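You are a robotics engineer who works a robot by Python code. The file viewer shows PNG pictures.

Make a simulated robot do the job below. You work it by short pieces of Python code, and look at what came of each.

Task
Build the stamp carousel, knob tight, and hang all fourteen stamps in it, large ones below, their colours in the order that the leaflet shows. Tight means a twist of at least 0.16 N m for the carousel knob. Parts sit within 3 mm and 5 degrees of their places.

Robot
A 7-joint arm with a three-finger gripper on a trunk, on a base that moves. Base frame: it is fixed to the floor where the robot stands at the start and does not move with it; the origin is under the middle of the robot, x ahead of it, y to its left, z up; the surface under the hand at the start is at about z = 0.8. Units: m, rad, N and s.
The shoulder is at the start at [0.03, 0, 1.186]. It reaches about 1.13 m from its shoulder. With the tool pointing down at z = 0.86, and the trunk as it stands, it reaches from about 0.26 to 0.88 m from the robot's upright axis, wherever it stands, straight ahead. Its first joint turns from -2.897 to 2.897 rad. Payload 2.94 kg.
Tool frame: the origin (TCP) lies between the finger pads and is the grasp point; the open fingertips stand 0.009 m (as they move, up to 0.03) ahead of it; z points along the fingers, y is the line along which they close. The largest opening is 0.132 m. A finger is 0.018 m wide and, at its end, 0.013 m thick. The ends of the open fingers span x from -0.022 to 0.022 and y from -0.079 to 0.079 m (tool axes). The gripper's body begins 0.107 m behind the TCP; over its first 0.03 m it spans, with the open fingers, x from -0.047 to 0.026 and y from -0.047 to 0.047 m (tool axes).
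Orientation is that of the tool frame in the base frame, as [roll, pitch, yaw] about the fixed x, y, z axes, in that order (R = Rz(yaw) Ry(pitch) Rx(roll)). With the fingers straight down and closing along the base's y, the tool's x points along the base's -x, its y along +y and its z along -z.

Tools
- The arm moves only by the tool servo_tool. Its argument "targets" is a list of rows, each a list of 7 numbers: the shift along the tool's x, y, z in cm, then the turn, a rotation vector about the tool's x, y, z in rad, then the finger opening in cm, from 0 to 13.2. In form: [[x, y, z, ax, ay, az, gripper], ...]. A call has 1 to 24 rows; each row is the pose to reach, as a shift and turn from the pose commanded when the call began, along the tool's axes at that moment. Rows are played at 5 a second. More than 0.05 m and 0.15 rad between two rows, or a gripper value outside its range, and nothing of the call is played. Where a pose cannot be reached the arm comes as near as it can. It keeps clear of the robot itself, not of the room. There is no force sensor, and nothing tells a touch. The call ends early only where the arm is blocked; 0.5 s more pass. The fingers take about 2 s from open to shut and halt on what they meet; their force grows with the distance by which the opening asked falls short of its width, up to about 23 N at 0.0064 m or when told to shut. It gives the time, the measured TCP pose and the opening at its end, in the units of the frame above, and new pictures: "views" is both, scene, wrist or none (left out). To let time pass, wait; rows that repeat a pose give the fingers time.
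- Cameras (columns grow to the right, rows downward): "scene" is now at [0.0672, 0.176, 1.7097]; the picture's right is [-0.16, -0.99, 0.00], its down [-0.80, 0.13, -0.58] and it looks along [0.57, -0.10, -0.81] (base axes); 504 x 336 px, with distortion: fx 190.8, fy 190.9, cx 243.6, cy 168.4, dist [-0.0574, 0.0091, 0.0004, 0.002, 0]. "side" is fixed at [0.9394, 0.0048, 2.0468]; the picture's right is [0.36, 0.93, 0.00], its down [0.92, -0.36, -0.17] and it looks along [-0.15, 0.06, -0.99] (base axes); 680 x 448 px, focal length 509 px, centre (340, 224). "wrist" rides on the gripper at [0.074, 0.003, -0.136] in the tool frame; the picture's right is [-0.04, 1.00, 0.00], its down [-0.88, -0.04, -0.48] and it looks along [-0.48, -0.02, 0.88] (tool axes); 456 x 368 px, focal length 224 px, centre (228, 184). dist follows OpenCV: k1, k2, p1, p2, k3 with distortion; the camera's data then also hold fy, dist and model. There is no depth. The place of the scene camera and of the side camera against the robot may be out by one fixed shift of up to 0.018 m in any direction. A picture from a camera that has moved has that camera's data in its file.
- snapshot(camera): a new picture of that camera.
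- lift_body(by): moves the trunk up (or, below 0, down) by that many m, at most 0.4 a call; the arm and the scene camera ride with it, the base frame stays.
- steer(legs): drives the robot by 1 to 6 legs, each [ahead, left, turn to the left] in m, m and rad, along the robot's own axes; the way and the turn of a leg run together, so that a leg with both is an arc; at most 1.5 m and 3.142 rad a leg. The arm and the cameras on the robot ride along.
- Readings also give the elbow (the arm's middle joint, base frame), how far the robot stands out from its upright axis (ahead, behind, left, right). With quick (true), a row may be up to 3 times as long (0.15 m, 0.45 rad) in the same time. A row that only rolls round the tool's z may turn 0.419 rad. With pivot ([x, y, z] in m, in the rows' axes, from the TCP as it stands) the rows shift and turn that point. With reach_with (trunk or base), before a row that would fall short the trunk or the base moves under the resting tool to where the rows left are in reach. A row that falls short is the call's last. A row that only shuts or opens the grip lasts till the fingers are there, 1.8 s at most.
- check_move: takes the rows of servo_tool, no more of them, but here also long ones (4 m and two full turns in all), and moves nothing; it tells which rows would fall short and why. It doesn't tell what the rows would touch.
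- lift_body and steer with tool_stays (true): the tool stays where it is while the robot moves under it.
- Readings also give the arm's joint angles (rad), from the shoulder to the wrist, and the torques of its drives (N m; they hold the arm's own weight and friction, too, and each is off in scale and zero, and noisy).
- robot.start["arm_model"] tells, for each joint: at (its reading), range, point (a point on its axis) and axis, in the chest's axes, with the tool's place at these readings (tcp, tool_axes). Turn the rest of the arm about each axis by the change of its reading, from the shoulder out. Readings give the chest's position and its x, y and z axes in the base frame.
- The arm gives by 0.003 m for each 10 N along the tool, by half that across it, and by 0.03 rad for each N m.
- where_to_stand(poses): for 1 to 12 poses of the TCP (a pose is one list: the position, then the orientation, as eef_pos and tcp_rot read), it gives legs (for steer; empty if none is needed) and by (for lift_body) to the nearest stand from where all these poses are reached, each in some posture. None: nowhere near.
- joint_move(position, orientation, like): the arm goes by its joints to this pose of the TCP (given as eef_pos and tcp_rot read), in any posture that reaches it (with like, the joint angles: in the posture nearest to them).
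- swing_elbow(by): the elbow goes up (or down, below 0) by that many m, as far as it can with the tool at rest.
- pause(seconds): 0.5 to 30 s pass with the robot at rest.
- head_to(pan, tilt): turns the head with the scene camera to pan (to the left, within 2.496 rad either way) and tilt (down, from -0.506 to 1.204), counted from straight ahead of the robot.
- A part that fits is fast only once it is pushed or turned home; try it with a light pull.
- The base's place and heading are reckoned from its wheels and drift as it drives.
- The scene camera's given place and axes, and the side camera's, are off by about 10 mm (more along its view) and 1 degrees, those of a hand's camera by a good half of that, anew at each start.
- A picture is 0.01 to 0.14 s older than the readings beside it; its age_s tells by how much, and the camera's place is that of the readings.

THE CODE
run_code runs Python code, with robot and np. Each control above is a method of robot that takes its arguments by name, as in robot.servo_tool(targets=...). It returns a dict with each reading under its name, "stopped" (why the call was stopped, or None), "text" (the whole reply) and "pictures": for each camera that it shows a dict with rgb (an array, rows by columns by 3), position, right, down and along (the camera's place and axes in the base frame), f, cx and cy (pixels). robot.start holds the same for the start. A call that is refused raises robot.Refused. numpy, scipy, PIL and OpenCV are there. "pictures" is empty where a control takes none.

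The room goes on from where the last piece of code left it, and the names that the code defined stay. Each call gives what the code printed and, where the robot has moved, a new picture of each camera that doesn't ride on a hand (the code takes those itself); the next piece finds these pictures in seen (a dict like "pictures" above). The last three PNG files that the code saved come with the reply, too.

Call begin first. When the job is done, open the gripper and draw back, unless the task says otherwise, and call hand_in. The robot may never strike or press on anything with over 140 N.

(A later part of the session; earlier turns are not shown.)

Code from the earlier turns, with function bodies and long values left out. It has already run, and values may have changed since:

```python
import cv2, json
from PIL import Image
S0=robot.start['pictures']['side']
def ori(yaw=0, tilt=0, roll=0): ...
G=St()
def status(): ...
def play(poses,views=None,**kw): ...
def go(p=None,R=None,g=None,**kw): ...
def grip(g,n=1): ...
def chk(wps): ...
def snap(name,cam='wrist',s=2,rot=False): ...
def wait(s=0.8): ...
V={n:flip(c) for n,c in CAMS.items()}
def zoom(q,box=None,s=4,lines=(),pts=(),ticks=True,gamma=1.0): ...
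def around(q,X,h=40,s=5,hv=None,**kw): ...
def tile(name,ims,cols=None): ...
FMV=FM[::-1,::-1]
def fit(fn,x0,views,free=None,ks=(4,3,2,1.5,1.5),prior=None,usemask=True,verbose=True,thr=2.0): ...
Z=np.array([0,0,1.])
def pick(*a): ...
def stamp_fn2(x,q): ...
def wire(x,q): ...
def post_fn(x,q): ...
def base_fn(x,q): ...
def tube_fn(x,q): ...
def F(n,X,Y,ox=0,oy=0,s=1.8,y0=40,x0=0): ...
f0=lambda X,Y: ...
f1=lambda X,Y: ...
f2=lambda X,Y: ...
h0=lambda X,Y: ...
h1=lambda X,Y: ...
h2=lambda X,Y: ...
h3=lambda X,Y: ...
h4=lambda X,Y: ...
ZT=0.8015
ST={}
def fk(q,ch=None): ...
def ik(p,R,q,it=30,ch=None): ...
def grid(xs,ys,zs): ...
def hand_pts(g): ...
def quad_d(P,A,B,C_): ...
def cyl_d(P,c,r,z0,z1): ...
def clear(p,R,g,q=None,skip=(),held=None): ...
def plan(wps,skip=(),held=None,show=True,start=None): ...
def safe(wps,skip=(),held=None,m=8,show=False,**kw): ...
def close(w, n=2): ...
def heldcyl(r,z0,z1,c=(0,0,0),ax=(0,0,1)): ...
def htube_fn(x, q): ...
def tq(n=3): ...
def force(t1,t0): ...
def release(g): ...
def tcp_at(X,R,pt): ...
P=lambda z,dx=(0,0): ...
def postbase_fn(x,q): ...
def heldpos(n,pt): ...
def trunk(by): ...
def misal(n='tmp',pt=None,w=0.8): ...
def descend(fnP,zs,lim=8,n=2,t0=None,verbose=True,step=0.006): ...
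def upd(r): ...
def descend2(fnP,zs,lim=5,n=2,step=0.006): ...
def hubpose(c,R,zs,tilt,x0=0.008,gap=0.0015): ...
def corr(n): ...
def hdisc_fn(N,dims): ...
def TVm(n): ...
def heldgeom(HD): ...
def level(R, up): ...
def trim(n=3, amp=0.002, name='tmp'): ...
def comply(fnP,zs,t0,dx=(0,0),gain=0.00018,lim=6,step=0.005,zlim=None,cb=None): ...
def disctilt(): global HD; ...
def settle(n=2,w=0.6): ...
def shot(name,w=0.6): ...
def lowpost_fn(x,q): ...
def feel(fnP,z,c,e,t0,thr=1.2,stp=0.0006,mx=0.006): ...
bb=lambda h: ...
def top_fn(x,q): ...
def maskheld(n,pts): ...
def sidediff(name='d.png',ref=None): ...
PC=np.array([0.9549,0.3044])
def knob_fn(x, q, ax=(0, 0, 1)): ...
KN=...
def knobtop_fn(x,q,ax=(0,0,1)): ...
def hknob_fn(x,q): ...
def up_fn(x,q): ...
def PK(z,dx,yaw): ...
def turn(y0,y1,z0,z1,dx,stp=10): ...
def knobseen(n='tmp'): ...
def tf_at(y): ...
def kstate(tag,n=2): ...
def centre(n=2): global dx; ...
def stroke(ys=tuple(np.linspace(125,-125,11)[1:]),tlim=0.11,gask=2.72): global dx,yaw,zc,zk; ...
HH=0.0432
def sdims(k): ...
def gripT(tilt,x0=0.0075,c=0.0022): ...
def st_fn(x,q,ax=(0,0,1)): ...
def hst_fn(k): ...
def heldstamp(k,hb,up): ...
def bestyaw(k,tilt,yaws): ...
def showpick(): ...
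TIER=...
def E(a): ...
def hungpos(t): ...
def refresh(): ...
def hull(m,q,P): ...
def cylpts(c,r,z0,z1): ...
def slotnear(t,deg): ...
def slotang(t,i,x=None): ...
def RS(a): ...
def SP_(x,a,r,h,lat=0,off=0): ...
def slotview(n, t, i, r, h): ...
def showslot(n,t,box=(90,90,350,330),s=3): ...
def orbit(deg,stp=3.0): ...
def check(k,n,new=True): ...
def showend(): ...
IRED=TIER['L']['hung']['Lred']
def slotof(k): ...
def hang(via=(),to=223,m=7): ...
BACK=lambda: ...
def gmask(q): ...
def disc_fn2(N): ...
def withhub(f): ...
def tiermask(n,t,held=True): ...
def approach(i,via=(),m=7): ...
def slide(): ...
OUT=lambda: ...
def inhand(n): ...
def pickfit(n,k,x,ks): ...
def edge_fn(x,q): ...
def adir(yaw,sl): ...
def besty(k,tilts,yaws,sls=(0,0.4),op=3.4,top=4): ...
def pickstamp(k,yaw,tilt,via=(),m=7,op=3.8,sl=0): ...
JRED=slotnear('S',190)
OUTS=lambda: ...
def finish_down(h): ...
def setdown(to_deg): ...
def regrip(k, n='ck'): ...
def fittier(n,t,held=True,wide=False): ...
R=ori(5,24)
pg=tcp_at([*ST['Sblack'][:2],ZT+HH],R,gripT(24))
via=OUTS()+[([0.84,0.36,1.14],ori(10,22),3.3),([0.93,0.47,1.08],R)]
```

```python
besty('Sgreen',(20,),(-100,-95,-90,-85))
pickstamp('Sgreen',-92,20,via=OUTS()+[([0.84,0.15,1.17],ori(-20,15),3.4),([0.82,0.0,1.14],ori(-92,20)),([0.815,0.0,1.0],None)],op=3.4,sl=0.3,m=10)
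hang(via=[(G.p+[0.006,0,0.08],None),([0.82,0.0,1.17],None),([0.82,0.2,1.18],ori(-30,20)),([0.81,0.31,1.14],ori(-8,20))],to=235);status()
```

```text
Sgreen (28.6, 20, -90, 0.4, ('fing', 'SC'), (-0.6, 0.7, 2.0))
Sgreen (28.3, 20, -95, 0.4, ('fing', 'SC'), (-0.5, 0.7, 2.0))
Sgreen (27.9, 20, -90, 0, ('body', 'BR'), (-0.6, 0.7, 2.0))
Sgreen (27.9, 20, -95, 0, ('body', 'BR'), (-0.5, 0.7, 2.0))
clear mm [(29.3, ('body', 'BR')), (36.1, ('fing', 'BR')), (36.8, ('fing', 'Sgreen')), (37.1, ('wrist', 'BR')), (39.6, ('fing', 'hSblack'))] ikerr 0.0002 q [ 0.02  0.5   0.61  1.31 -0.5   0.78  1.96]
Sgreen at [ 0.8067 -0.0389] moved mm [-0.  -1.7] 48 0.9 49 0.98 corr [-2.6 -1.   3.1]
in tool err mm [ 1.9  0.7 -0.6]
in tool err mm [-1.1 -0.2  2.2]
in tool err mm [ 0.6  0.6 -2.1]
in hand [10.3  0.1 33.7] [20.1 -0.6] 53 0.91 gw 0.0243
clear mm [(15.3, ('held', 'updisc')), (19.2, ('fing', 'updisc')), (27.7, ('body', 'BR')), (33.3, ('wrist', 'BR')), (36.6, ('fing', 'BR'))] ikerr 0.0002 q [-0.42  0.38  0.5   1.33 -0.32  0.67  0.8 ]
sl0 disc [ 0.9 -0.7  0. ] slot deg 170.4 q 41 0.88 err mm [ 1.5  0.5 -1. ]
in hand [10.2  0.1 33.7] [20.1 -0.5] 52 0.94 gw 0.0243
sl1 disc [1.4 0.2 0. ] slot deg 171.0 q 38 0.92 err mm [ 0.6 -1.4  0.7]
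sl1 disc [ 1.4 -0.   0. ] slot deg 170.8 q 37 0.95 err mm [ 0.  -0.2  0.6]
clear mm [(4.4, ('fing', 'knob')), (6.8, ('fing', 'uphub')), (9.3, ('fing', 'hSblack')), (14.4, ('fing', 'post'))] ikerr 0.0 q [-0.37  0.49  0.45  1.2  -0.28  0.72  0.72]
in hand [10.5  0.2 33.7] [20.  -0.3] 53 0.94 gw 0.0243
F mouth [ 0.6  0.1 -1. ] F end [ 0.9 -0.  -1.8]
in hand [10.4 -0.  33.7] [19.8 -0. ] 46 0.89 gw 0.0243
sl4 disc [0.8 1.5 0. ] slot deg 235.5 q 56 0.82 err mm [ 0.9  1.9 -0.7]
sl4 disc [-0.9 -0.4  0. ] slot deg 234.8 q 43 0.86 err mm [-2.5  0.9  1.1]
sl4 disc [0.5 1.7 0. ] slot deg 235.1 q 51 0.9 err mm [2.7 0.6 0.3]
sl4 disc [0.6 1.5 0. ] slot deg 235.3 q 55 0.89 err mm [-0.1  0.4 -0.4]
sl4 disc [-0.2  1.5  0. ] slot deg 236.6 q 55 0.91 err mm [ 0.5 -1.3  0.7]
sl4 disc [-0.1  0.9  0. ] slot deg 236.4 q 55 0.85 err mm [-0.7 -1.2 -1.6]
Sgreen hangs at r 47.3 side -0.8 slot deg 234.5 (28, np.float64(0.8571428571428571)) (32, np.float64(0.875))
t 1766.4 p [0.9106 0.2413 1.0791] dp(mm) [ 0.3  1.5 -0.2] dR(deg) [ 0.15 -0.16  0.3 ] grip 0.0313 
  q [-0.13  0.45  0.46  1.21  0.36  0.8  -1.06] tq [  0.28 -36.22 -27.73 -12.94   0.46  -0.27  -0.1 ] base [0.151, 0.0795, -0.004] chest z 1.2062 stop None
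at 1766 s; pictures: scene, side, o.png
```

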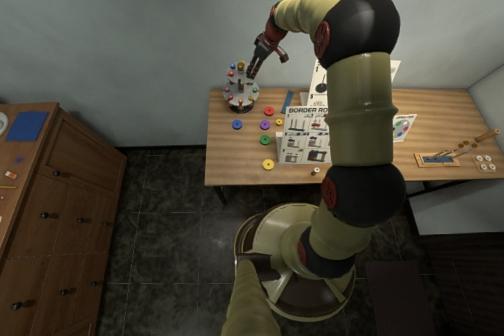

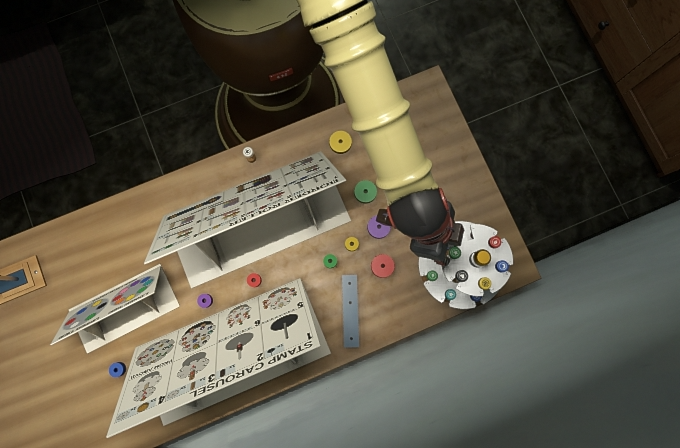

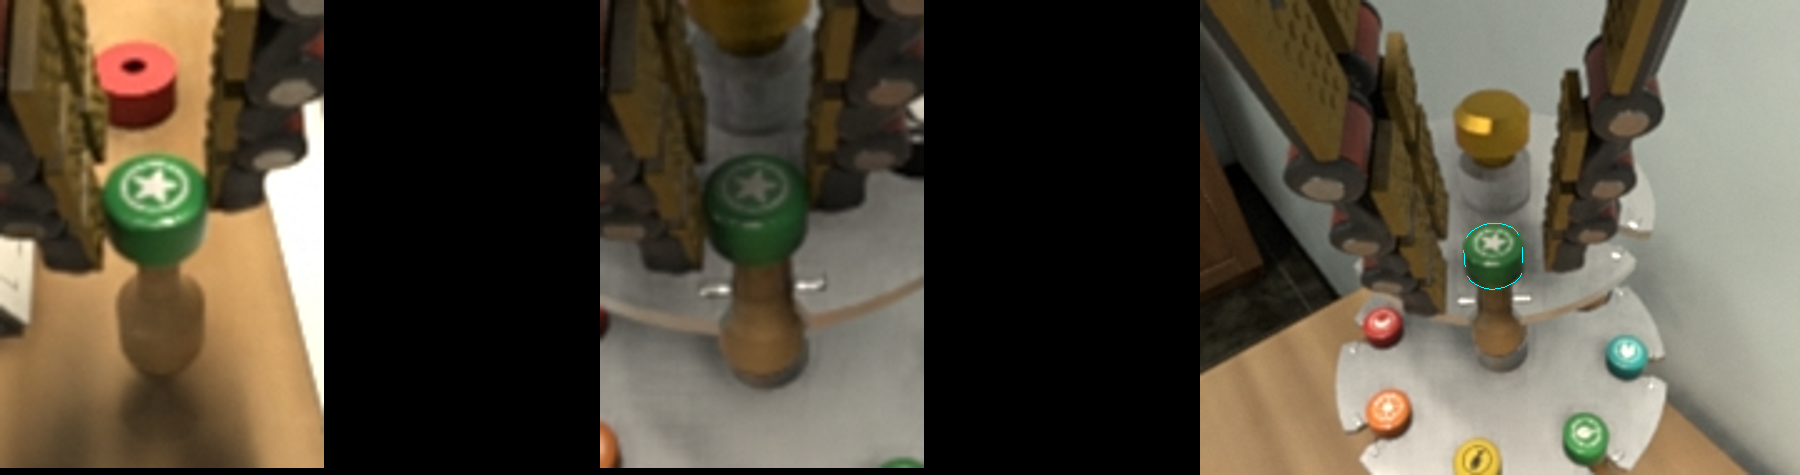

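```python
x,qq=fittier('ck','L',held=False,wide=True);print('lower red at',np.degrees(slotang('L',IRED)),qq,x[:3])
R=ori(-80,24)
pickstamp('Swhite',-80,24,via=OUTS()+[([0.74,0.26,1.19],ori(0,20)),([0.58,0.1,1.19],ori(-45,18)),([0.52,-0.02,1.12],R)],op=3.6)
approach(slotof(G.k),via=[(G.p+Z*0.07,None),([0.52,-0.02,1.14],None),([0.58,0.12,1.20],ori(-45,20)),([0.74,0.30,1.17],ori(-5,24))])
a=G.a;pin=G.p-E(a)*(G.r-0.048);print([(round(c[0]*1e3,1),c[1:]) for c in clear(pin-Z*0.007,G.R,3.0,skip=['updisc'])[:5]])
tile('o.png',[zoom('pk3',(175,150,265,280),4),showslot('sl1','S',(110,110,340,290),3)])
```

```text
lower red at 134.6319437668926 (81, np.float64(0.9876543209876543)) [0.9552 0.3052 0.8958]
clear mm [(33.0, ('fing', 'Swhite')), (34.2, ('fing', 'hSgreen')), (39.5, ('fing', 'knob')), (40.4, ('fing', 'updisc')), (45.0, ('fing', 'hSblack'))] ikerr 0.0002 q [ 0.1  -0.31  1.15  1.91 -1.01  0.48  2.23]
Swhite at [ 0.524  -0.0625] moved mm [ 1.1 -0.6] 51 0.94 51 0.9 corr [-3.6  0.5  4.6]
in tool err mm [-0.7  0.1  2.1]
in tool err mm [-0.4 -0.8 -0.1]
in hand [ 9.8 -0.  36.3] [24.9  0.7] 51 0.88 gw 0.0236
clear mm [(15.3, ('held', 'updisc')), (23.7, ('fing', 'updisc')), (43.0, ('fing', 'hSred')), (52.3, ('fing', 'hSgreen')), (54.0, ('held', 'BR'))] ikerr 0.0002 q [-0.41  0.3   0.57  1.38 -0.39  0.53  0.81]
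sl0 disc [ 2.6 -0.1  0. ] slot deg 174.1 q 36 0.94 err mm [0.4 2.  1.3]
in hand [ 9.9 -0.2 36.3] [24.4  0.3] 52 0.81 gw 0.0236
sl1 disc [ 2.6 -0.1  0. ] slot deg 174.2 q 40 0.85 err mm [ 1.9 -1.7 -0. ]
sl1 disc [0.4 0.6 0. ] slot deg 174.5 q 40 0.95 err mm [ 0.3 -0.8 -1.6]
sl1 disc [ 1.5 -1.1  0. ] slot deg 174.3 q 39 0.85 err mm [ 1.5 -0.8  0.6]
sl1 disc [2.3 0.4 0. ] slot deg 174.7 q 37 0.89 err mm [ 0.5 -0.2 -1.4]
[(3.2, ('fing', 'hSred')), (4.0, ('fing', 'hSgreen')), (9.7, ('fing', 'uphub')), (10.0, ('fing', 'knob')), (20.0, ('fing', 'post'))]
at 1803 s; pictures: scene, side, o.png
```

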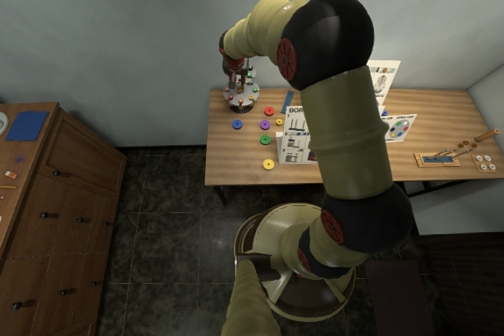

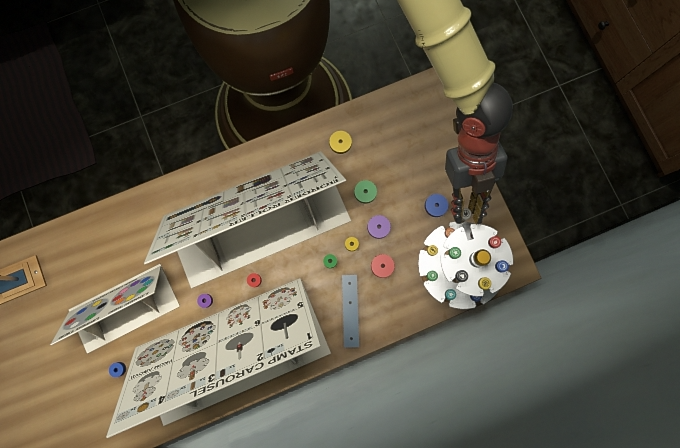

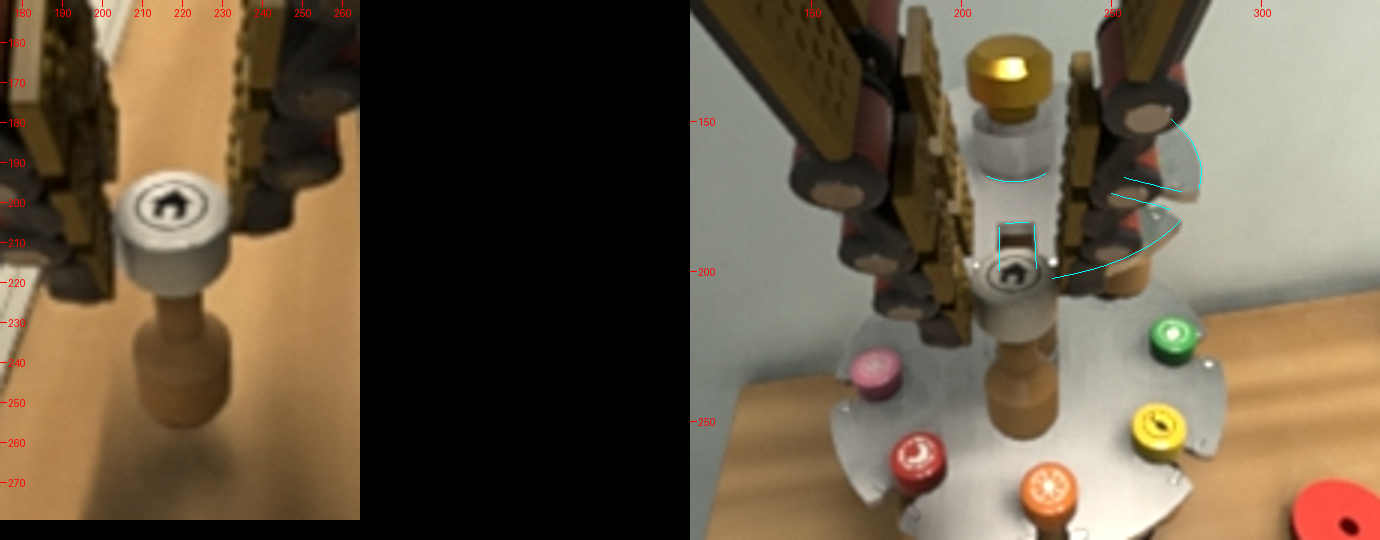

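```python
def release(g):
    play([(G.p,G.R,g)]*3);wait(0.5)
G.open=2.9
slide();setdown(np.degrees(slotang('L',IRED))+60+1.4);showend();status()
```

```text
clear mm [(7.7, ('fing', 'knob')), (11.7, ('fing', 'uphub')), (12.0, ('fing', 'hSgreen')), (12.7, ('fing', 'hSred'))] ikerr 0.0 q [-0.37  0.41  0.53  1.25 -0.33  0.59  0.72]
in hand [10.1 -0.2 36.3] [24.9  1.8] 48 0.77 gw 0.0236
F mouth [ 0.6 -0.1 -1.6] F end [ 1.1  0.2 -2.1]
in hand [10.4  0.1 36.3] [28.6  1.8] 44 0.89 gw 0.0236
sl4 disc [ 0.7 -0.1  0. ] slot deg 194.6 q 52 0.88 err mm [ 0.8  0.9 -1.5]
sl4 disc [0.7 0.7 0. ] slot deg 194.8 q 50 0.9 err mm [ 0.   0.8 -0.2]
sl4 disc [2.2 0.8 0. ] slot deg 194.6 q 51 0.94 err mm [ 0.8  0.1 -0.2]
Swhite hangs at r 47.2 side -0.0 slot deg 194.6 (34, np.float64(0.9117647058823529)) (40, np.float64(0.925))
t 1823.4 p [0.8766 0.2836 1.0823] dp(mm) [ 1.   0.5 -0. ] dR(deg) [-0.06 -0.09 -0.12] grip 0.0288 
  q [-0.28  0.28  0.53  1.4   0.    0.49  0.02] tq [  0.26 -32.12 -26.97 -12.73  -0.01  -0.82  -0.16] base [0.151, 0.0795, -0.004] chest z 1.2075 stop None
at 1823 s; pictures: scene, side, o.png
```

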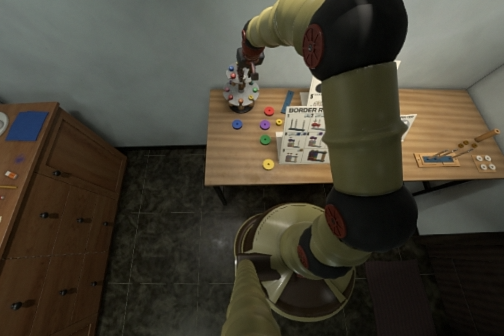

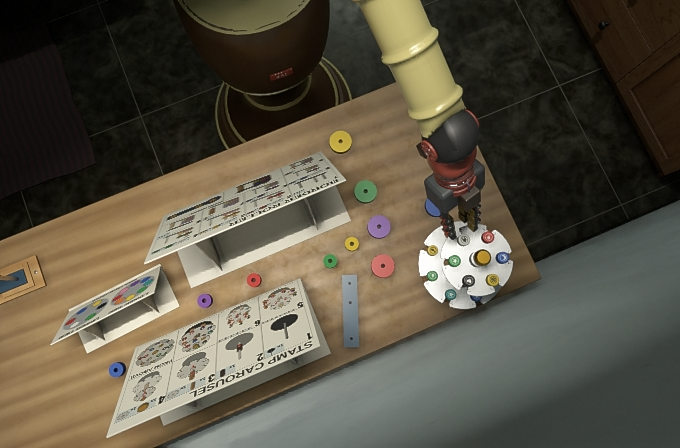

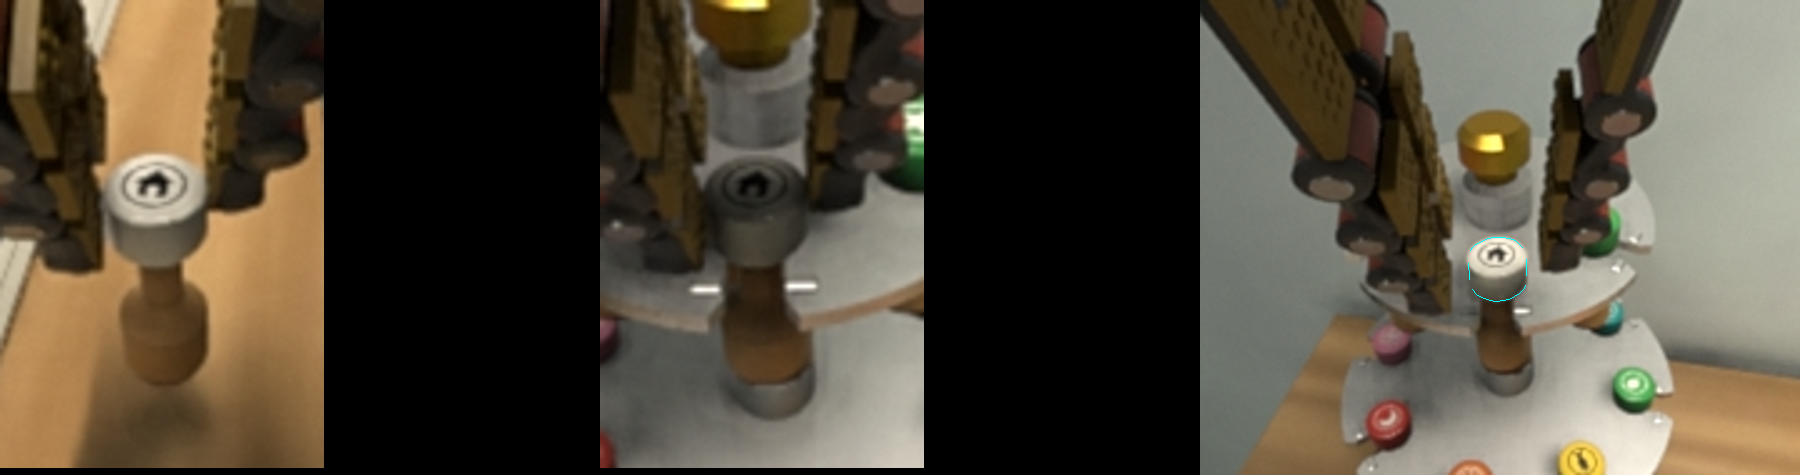

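```python
safe([(G.p+E(G.a)*0.04+Z*0.04,None),([0.80,0.28,1.12],ori(12,20),13.2)],show=True)
safe([([0.80,0.28,1.0],ori(12,32))],show=True);shot('z0')
safe([([0.80,0.30,1.10],ori(0,25)),([0.88,0.43,1.08],ori(-55,18))],show=True);shot('z1')
safe([([0.88,0.38,1.17],ori(-30,10)),([0.94,0.305,1.15],ori(0,-5))],show=True);shot('z2')
safe([([0.90,0.22,1.15],ori(40,10)),([0.92,0.17,1.08],ori(70,15))],show=True);shot('z3')
tile('o.png',[around(n,[*PC,0.95],95,4,hv=105,ticks=False) for n in('z0','z1','z2','z3')],2)
```

```text
clear mm [(38.3, ('fing', 'hSwhite')), (43.2, ('fing', 'updisc')), (46.9, ('fing', 'knob')), (48.7, ('fing', 'hSred')), (120.2, ('fing', 'hSgreen'))] ikerr 0.0001 q [-0.33  0.13  0.53  1.54 -0.07  0.6   0.17]
clear mm [(79.6, ('fing', 'updisc')), (89.0, ('fing', 'BR')), (99.3, ('fing', 'hSwhite')), (100.5, ('fing', 'hSred'))] ikerr 0.0001 q [-0.34  0.06  0.9   1.52 -0.53  0.13  0.63]
clear mm [(77.9, ('fing', 'updisc')), (87.9, ('fing', 'hSred')), (90.0, ('fing', 'BR')), (91.1, ('fing', 'hSwhite')), (95.3, ('fing', 'hSblue'))] ikerr 0.0 q [-0.57  0.74  0.38  0.79 -0.33  1.23  1.64]
clear mm [(44.4, ('j6', 'wall')), (48.4, ('fore', 'wall')), (62.0, ('wrist', 'wall')), (66.4, ('body', 'wall')), (89.1, ('fing', 'knob'))] ikerr 0.0 q [-0.28  0.93  0.15  0.58  0.03  1.57  0.27]
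clear mm [(58.2, ('j6', 'wall')), (62.2, ('fore', 'wall')), (72.8, ('fing', 'wall')), (75.3, ('wrist', 'wall')), (76.5, ('body', 'wall'))] ikerr 0.0 q [-0.03  0.52  0.49  1.01  0.29  1.03 -1.33]
at 1844 s; pictures: scene, side, o.png
```

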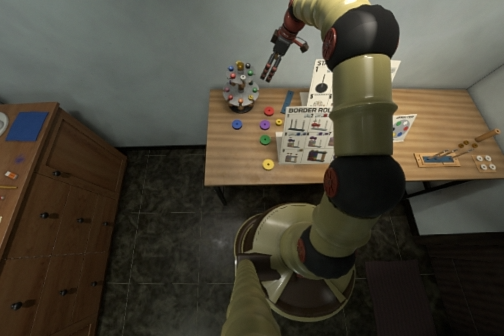

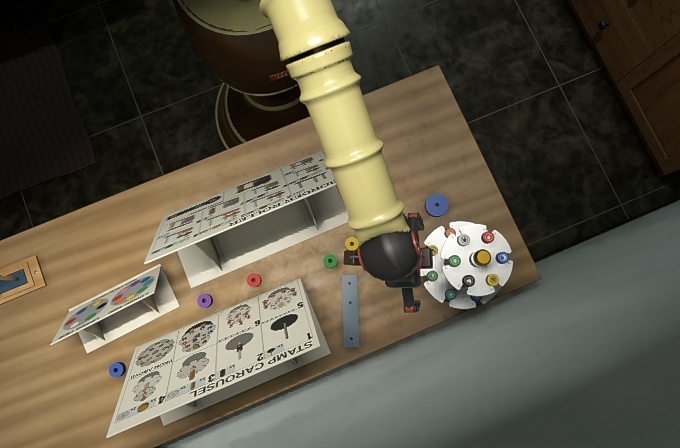

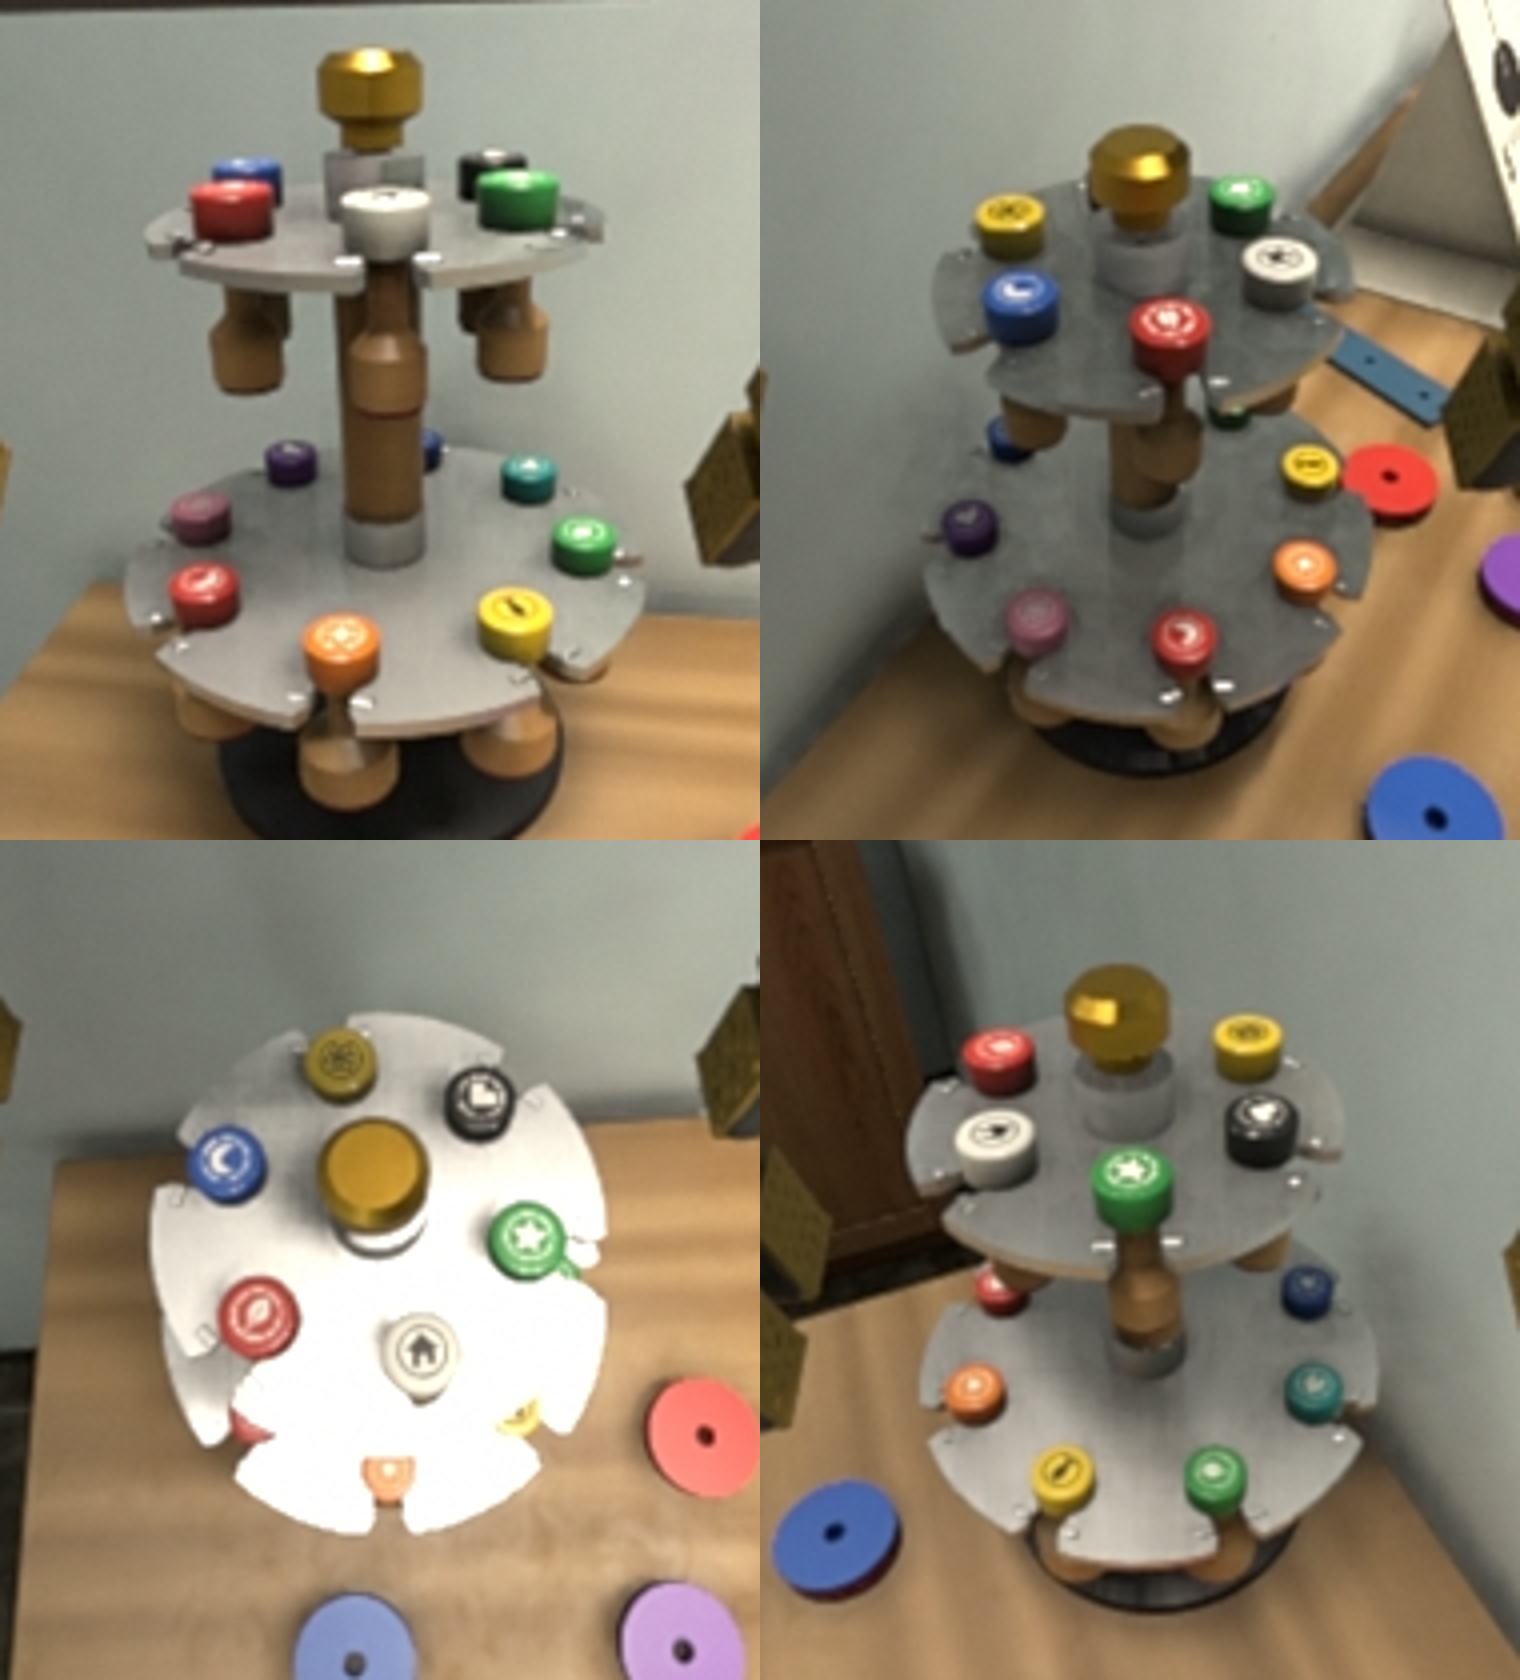

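```python
zs=['z0','z1','z2','z3'];G.H=None
for t in 'LS':
    T_=TIER[t]
    for n in zs: tiermask(n,t,False)
    x=fit(T_['fn'],T_['x'],[n for n in zs if n!='z2' or t=='S'],free=[0,1,3],ks=(3,2,1.5),prior=[.002,.002,1],verbose=False);T_['x'][3]=x[3];print(t,x[:3],'red at',np.degrees(slotang(t,IRED if t=='L' else JRED,x)).round(1),fit.q)
    for k,i in T_['hung'].items():
        a=slotang(t,i,x);c=np.array(x[:3])+T_['r']*E(a);qs=[]
        for n in zs:
            q=dict(V[n]);m=FMV.astype(np.uint8).copy();dc=np.linalg.norm(q['position']-c)
            if np.linalg.norm(q['position'][:2]-PC)<np.linalg.norm(q['position'][:2]-c[:2]): hull(m,q,cylpts(PC,0.017,c[2],1.07))
            if t=='L': hull(m,q,cylpts(PC,0.074,1.015,1.036))
            for tt in 'LS':
                for kk,p in hungpos(tt).items():
                    if kk!=k and np.linalg.norm(q['position']-p)<dc: hull(m,q,cylpts(p,0.013,p[2]-(0.044 if tt!=t else 0),p[2]+0.016))
            q['mask']=m>0;qs.append(q)
        y=fit(lambda y,q_:st_fn(y,q_)[3:],[*c[:2],c[2]-HH,*sdims(k)],qs,free=[0,1,2],ks=(2.5,2,1.5),verbose=False);d=np.array([*(y[:2]-x[:2]),0])
        print('  ',k,'r',round(d@E(a)*1e3,1),'side',round(d@E(a+np.pi/2)*1e3,1),'dz',round((y[2]+HH-x[2])*1e3,1),fit.q[0],round(fit.q[1],2))
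refresh()
botT=np.array([-0.0003,0.0002,0.034]);dx=np.array([0.0004,0.0003]);yaw=75
safe([([0.92,0.20,1.15],ori(75,5),4.2),(PK(1.11,dx,yaw),ori(yaw,0))],show=True);trim(2)
safe([(PK(1.075,dx,yaw),None)],show=True,step=0.015);shot('y0')
y=fit(knobtop_fn,[*PC,1.0425,*KN[3:]],['y0'],free=[0,1],ks=(3,2,1.5));print(heldpos('y0',botT))
around('y0',[*PC,1.06],40,7,lines=[(L,'cyan') for L in knobtop_fn(y,V['y0'])]).save('o.png')
```

```text
L [0.9552 0.3049 0.8958] red at 134.8 (230, np.float64(0.7260869565217392))
   Lred r 73.9 side -0.8 dz 1.3 86 0.88
   Lpink r 74.3 side -0.7 dz 1.6 56 0.79
   Lpurple r 74.6 side -1.0 dz 1.7 72 1.0
   Lblue r 74.3 side -1.3 dz 0.9 66 0.97
   Lteal r 73.6 side -0.5 dz 1.2 67 0.91
   Lgreen r 74.5 side -0.2 dz 1.0 77 0.91
   Lyellow r 74.7 side 0.0 dz 1.2 119 0.92
   Lorange r 75.0 side 0.6 dz 1.0 113 0.95
S [0.9546 0.3044 1.0196] red at 133.9 (196, np.float64(0.7091836734693877))
   Sred r 48.7 side -0.9 dz 1.6 134 0.81
   Sblue r 48.8 side -1.7 dz -0.5 85 0.71
   Syellow r 49.2 side -1.7 dz 0.8 104 0.94
   Sblack r 47.7 side 0.2 dz -0.1 88 0.93
   Sgreen r 47.3 side -0.2 dz 1.3 125 0.91
   Swhite r 46.7 side 0.5 dz 1.1 139 0.86
clear mm [(46.9, ('fing', 'knob')), (52.4, ('j6', 'wall')), (55.6, ('body', 'wall')), (56.4, ('fore', 'wall')), (56.9, ('fing', 'updisc'))] ikerr 0.0 q [-0.28  0.89  0.19  0.6  -0.    1.46 -1.03]
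trim [-1.7 -0.5  0.3] sd [0.4 0.3 0.4] [ 6.1 -0.3  5.3]
clear mm [(12.7, ('fing', 'knob')), (29.7, ('fing', 'post')), (41.9, ('fing', 'uphub')), (45.0, ('fing', 'hSred')), (52.4, ('j6', 'wall'))] ikerr 0.0001 q [-0.28  0.87  0.23  0.65  0.    1.38 -1.03]
fit [0.954  0.3047 1.0425 0.0152 0.008  0.02   0.012  0.025 ] n 32 med 0.14 in 0.81
[0.9566 0.305  1.0736]
at 1854 s; pictures: scene, side, o.png
```

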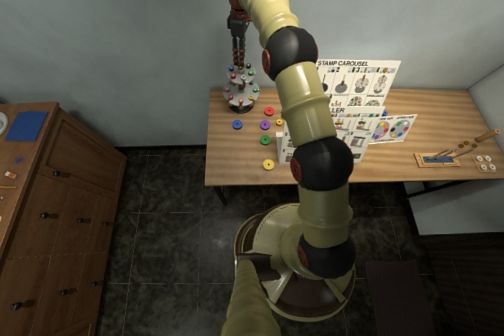

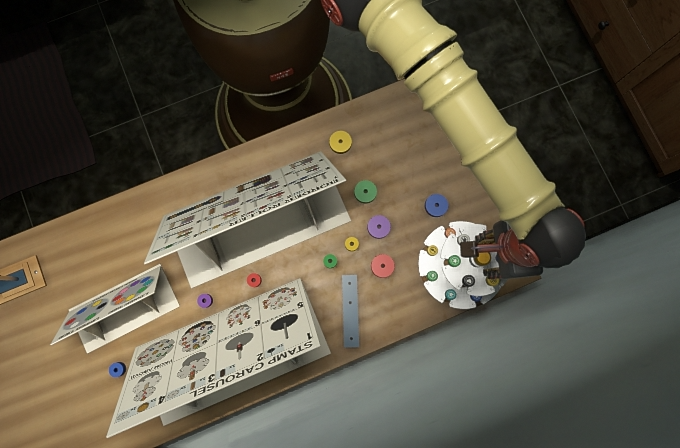

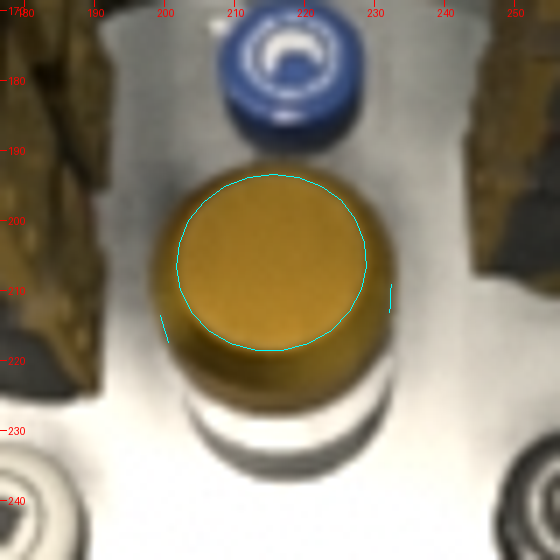

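```python
dx=dx-(heldpos('y0',botT)[:2]-y[:2])*0.9;zk=1.0435
safe([(PK(1.062,dx,yaw),None),(PK(zk,dx,yaw),None)],skip=['knob','post','uphub'],step=0.008,show=True)
for it in range(3):
    shot('y1');y=fit(knobtop_fn,y,['y1'],free=[0,1],ks=(3,2,1.5),verbose=False);e=heldpos('y1',botT)[:2]-y[:2];print(e*1e3,fit.q)
    if np.linalg.norm(e)<0.0006 or it==2: break
    dx=dx-0.7*e;go(PK(zk,dx,yaw))
t7a=tq(8);close(3.05);grip(0,2)
for i in range(3):
    t=tq(3);f=force(t,t7a);print('F',f.round(1),'t7',round(t[6]-t7a[6],2))
    if np.linalg.norm(f[:2])<2: break
    dx=dx+np.clip(f[:2]*0.00013,-0.0007,0.0007);go(PK(zk,dx,yaw))
go(PK(zk+0.002,dx,yaw),step=0.001);print('pull',force(tq(3),t7a).round(1));go(PK(zk-0.0006,dx,yaw),step=0.001);zc=zk-0.0006
for i in range(6):
    turn(yaw,yaw-2,zc,zc,dx);yaw-=2;t=tq(5);print(yaw,'twist',round(t[6]-t7a[6],2),'F',force(t,t7a).round(1))
    if t[6]-t7a[6]>0.28: break
release(4.2);print('released',round(tq(4)[6]-t7a[6],2))
go(PK(1.12,dx,yaw),step=0.012)
```

```text
clear mm [(13.5, ('fing', 'hSred')), (13.5, ('fing', 'hSwhite')), (14.5, ('fing', 'hSblack')), (14.7, ('fing', 'hSyellow'))] ikerr 0.0001 q [-0.28  0.87  0.27  0.68  0.    1.32 -1.03]
[ 0.5872 -0.4123] (28, np.float64(0.7857142857142857))
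[0.1579 0.3556] (29, np.float64(0.7586206896551724))
F [ 1.5 -1.   0.1] t7 0.01
pull [ 1.7  2.3 -4.7]
73 twist 0.23 F [0.2 2.  2.6]
71 twist 0.25 F [ 0.3 -0.3  2.5]
69 twist 0.29 F [-0.5 -3.8  2.6]
released -0.01
at 1884 s; pictures: scene, side
```

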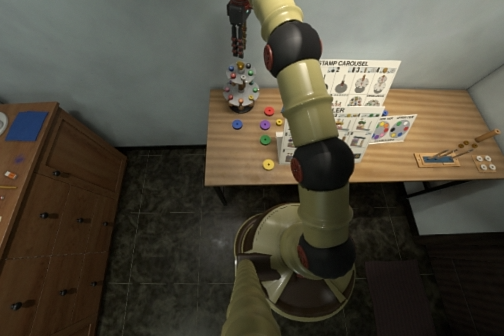

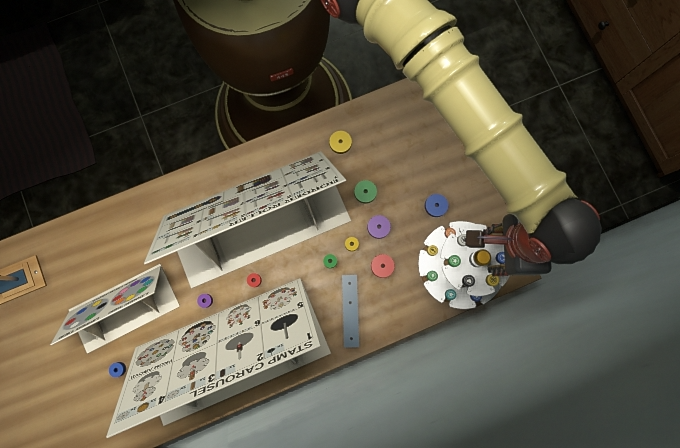

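```python
safe([([0.86,0.29,1.17],ori(15,10)),([0.78,0.28,1.10],ori(12,28),13.2)],show=True);shot('fin')
safe([([0.60,0.33,1.22],ori(20,0)),([0.45,0.45,1.25],ori(45,0))],show=True);wait(3);status()
s=snap('sf','side',s=0)
d=np.abs(cv2.GaussianBlur(s['rgb'].astype(np.float32),(0,0),0.7)-cv2.GaussianBlur(S0['rgb'].astype(np.float32),(0,0),0.7)).sum(2)
tile('o.png',[around('fin',[*PC,0.95],85,3.4,hv=95,ticks=False),Image.fromarray(np.clip(d*2,0,255).astype(np.uint8)).convert('RGB').resize((980,646))])
```

```text
clear mm [(58.3, ('fing', 'knob')), (64.2, ('body', 'wall')), (68.4, ('j6', 'wall')), (72.3, ('fore', 'wall')), (74.4, ('fing', 'post'))] ikerr 0.0 q [-0.35 -0.05  0.75  1.58 -0.17  0.38  0.28]
clear mm [(106.1, ('fing', 'BR')), (135.7, ('fing', 'updisc')), (141.1, ('fing', 'hSwhite')), (153.1, ('fing', 'hSred')), (182.0, ('fing', 'hSgreen'))] ikerr 0.0 q [-0.94 -0.21  0.5   1.65  0.    1.2   0.15]
t 1895.1 p [0.451  0.4529 1.2478] dp(mm) [ 1.   2.9 -2.2] dR(deg) [-0.15  0.02 -0.05] grip 0.1315 
  q [-0.95 -0.21  0.49  1.66 -0.    1.19  0.16] tq [  0.15 -17.72 -21.49 -13.06   0.05   0.1   -0.13] base [0.151, 0.0795, -0.004] chest z 1.2084 stop None
at 1895 s; pictures: scene, side, o.png
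```

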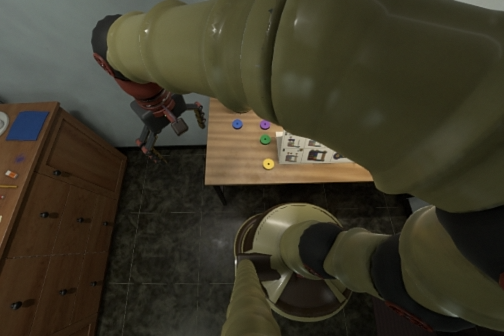

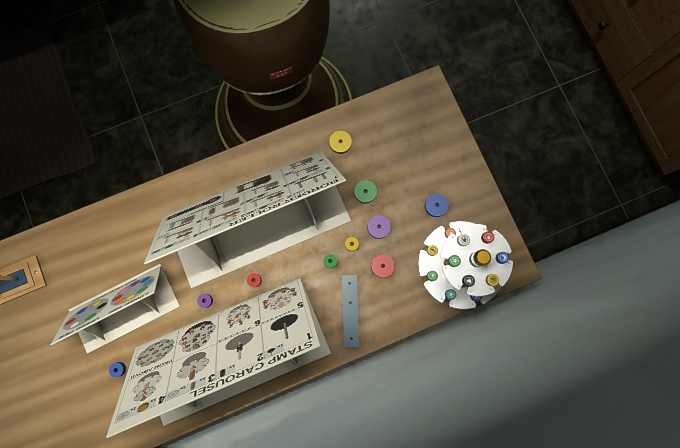

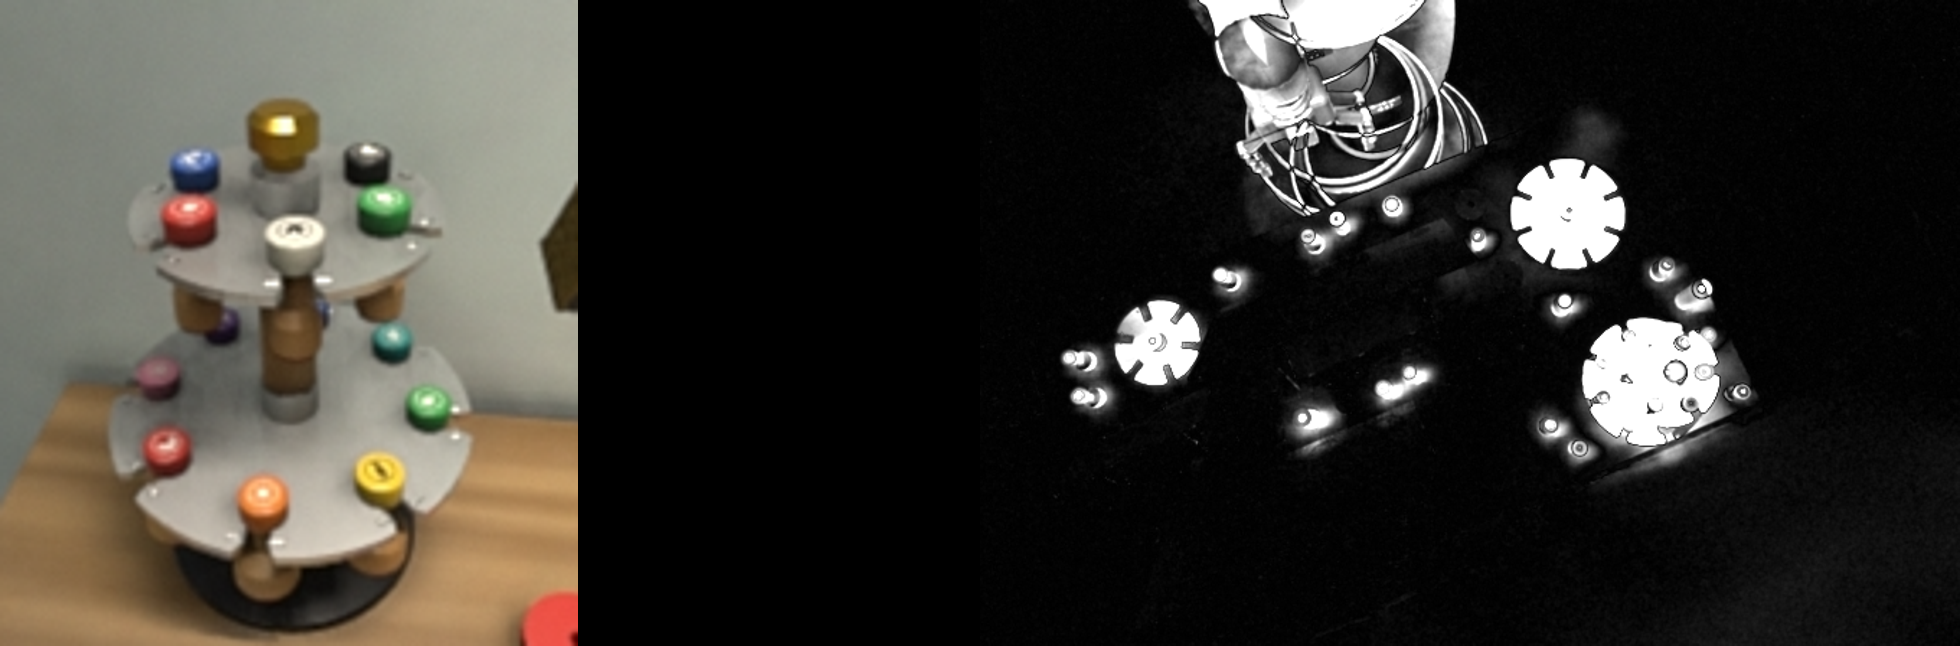

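Request:
hand_in()

```text
Handed in.
```

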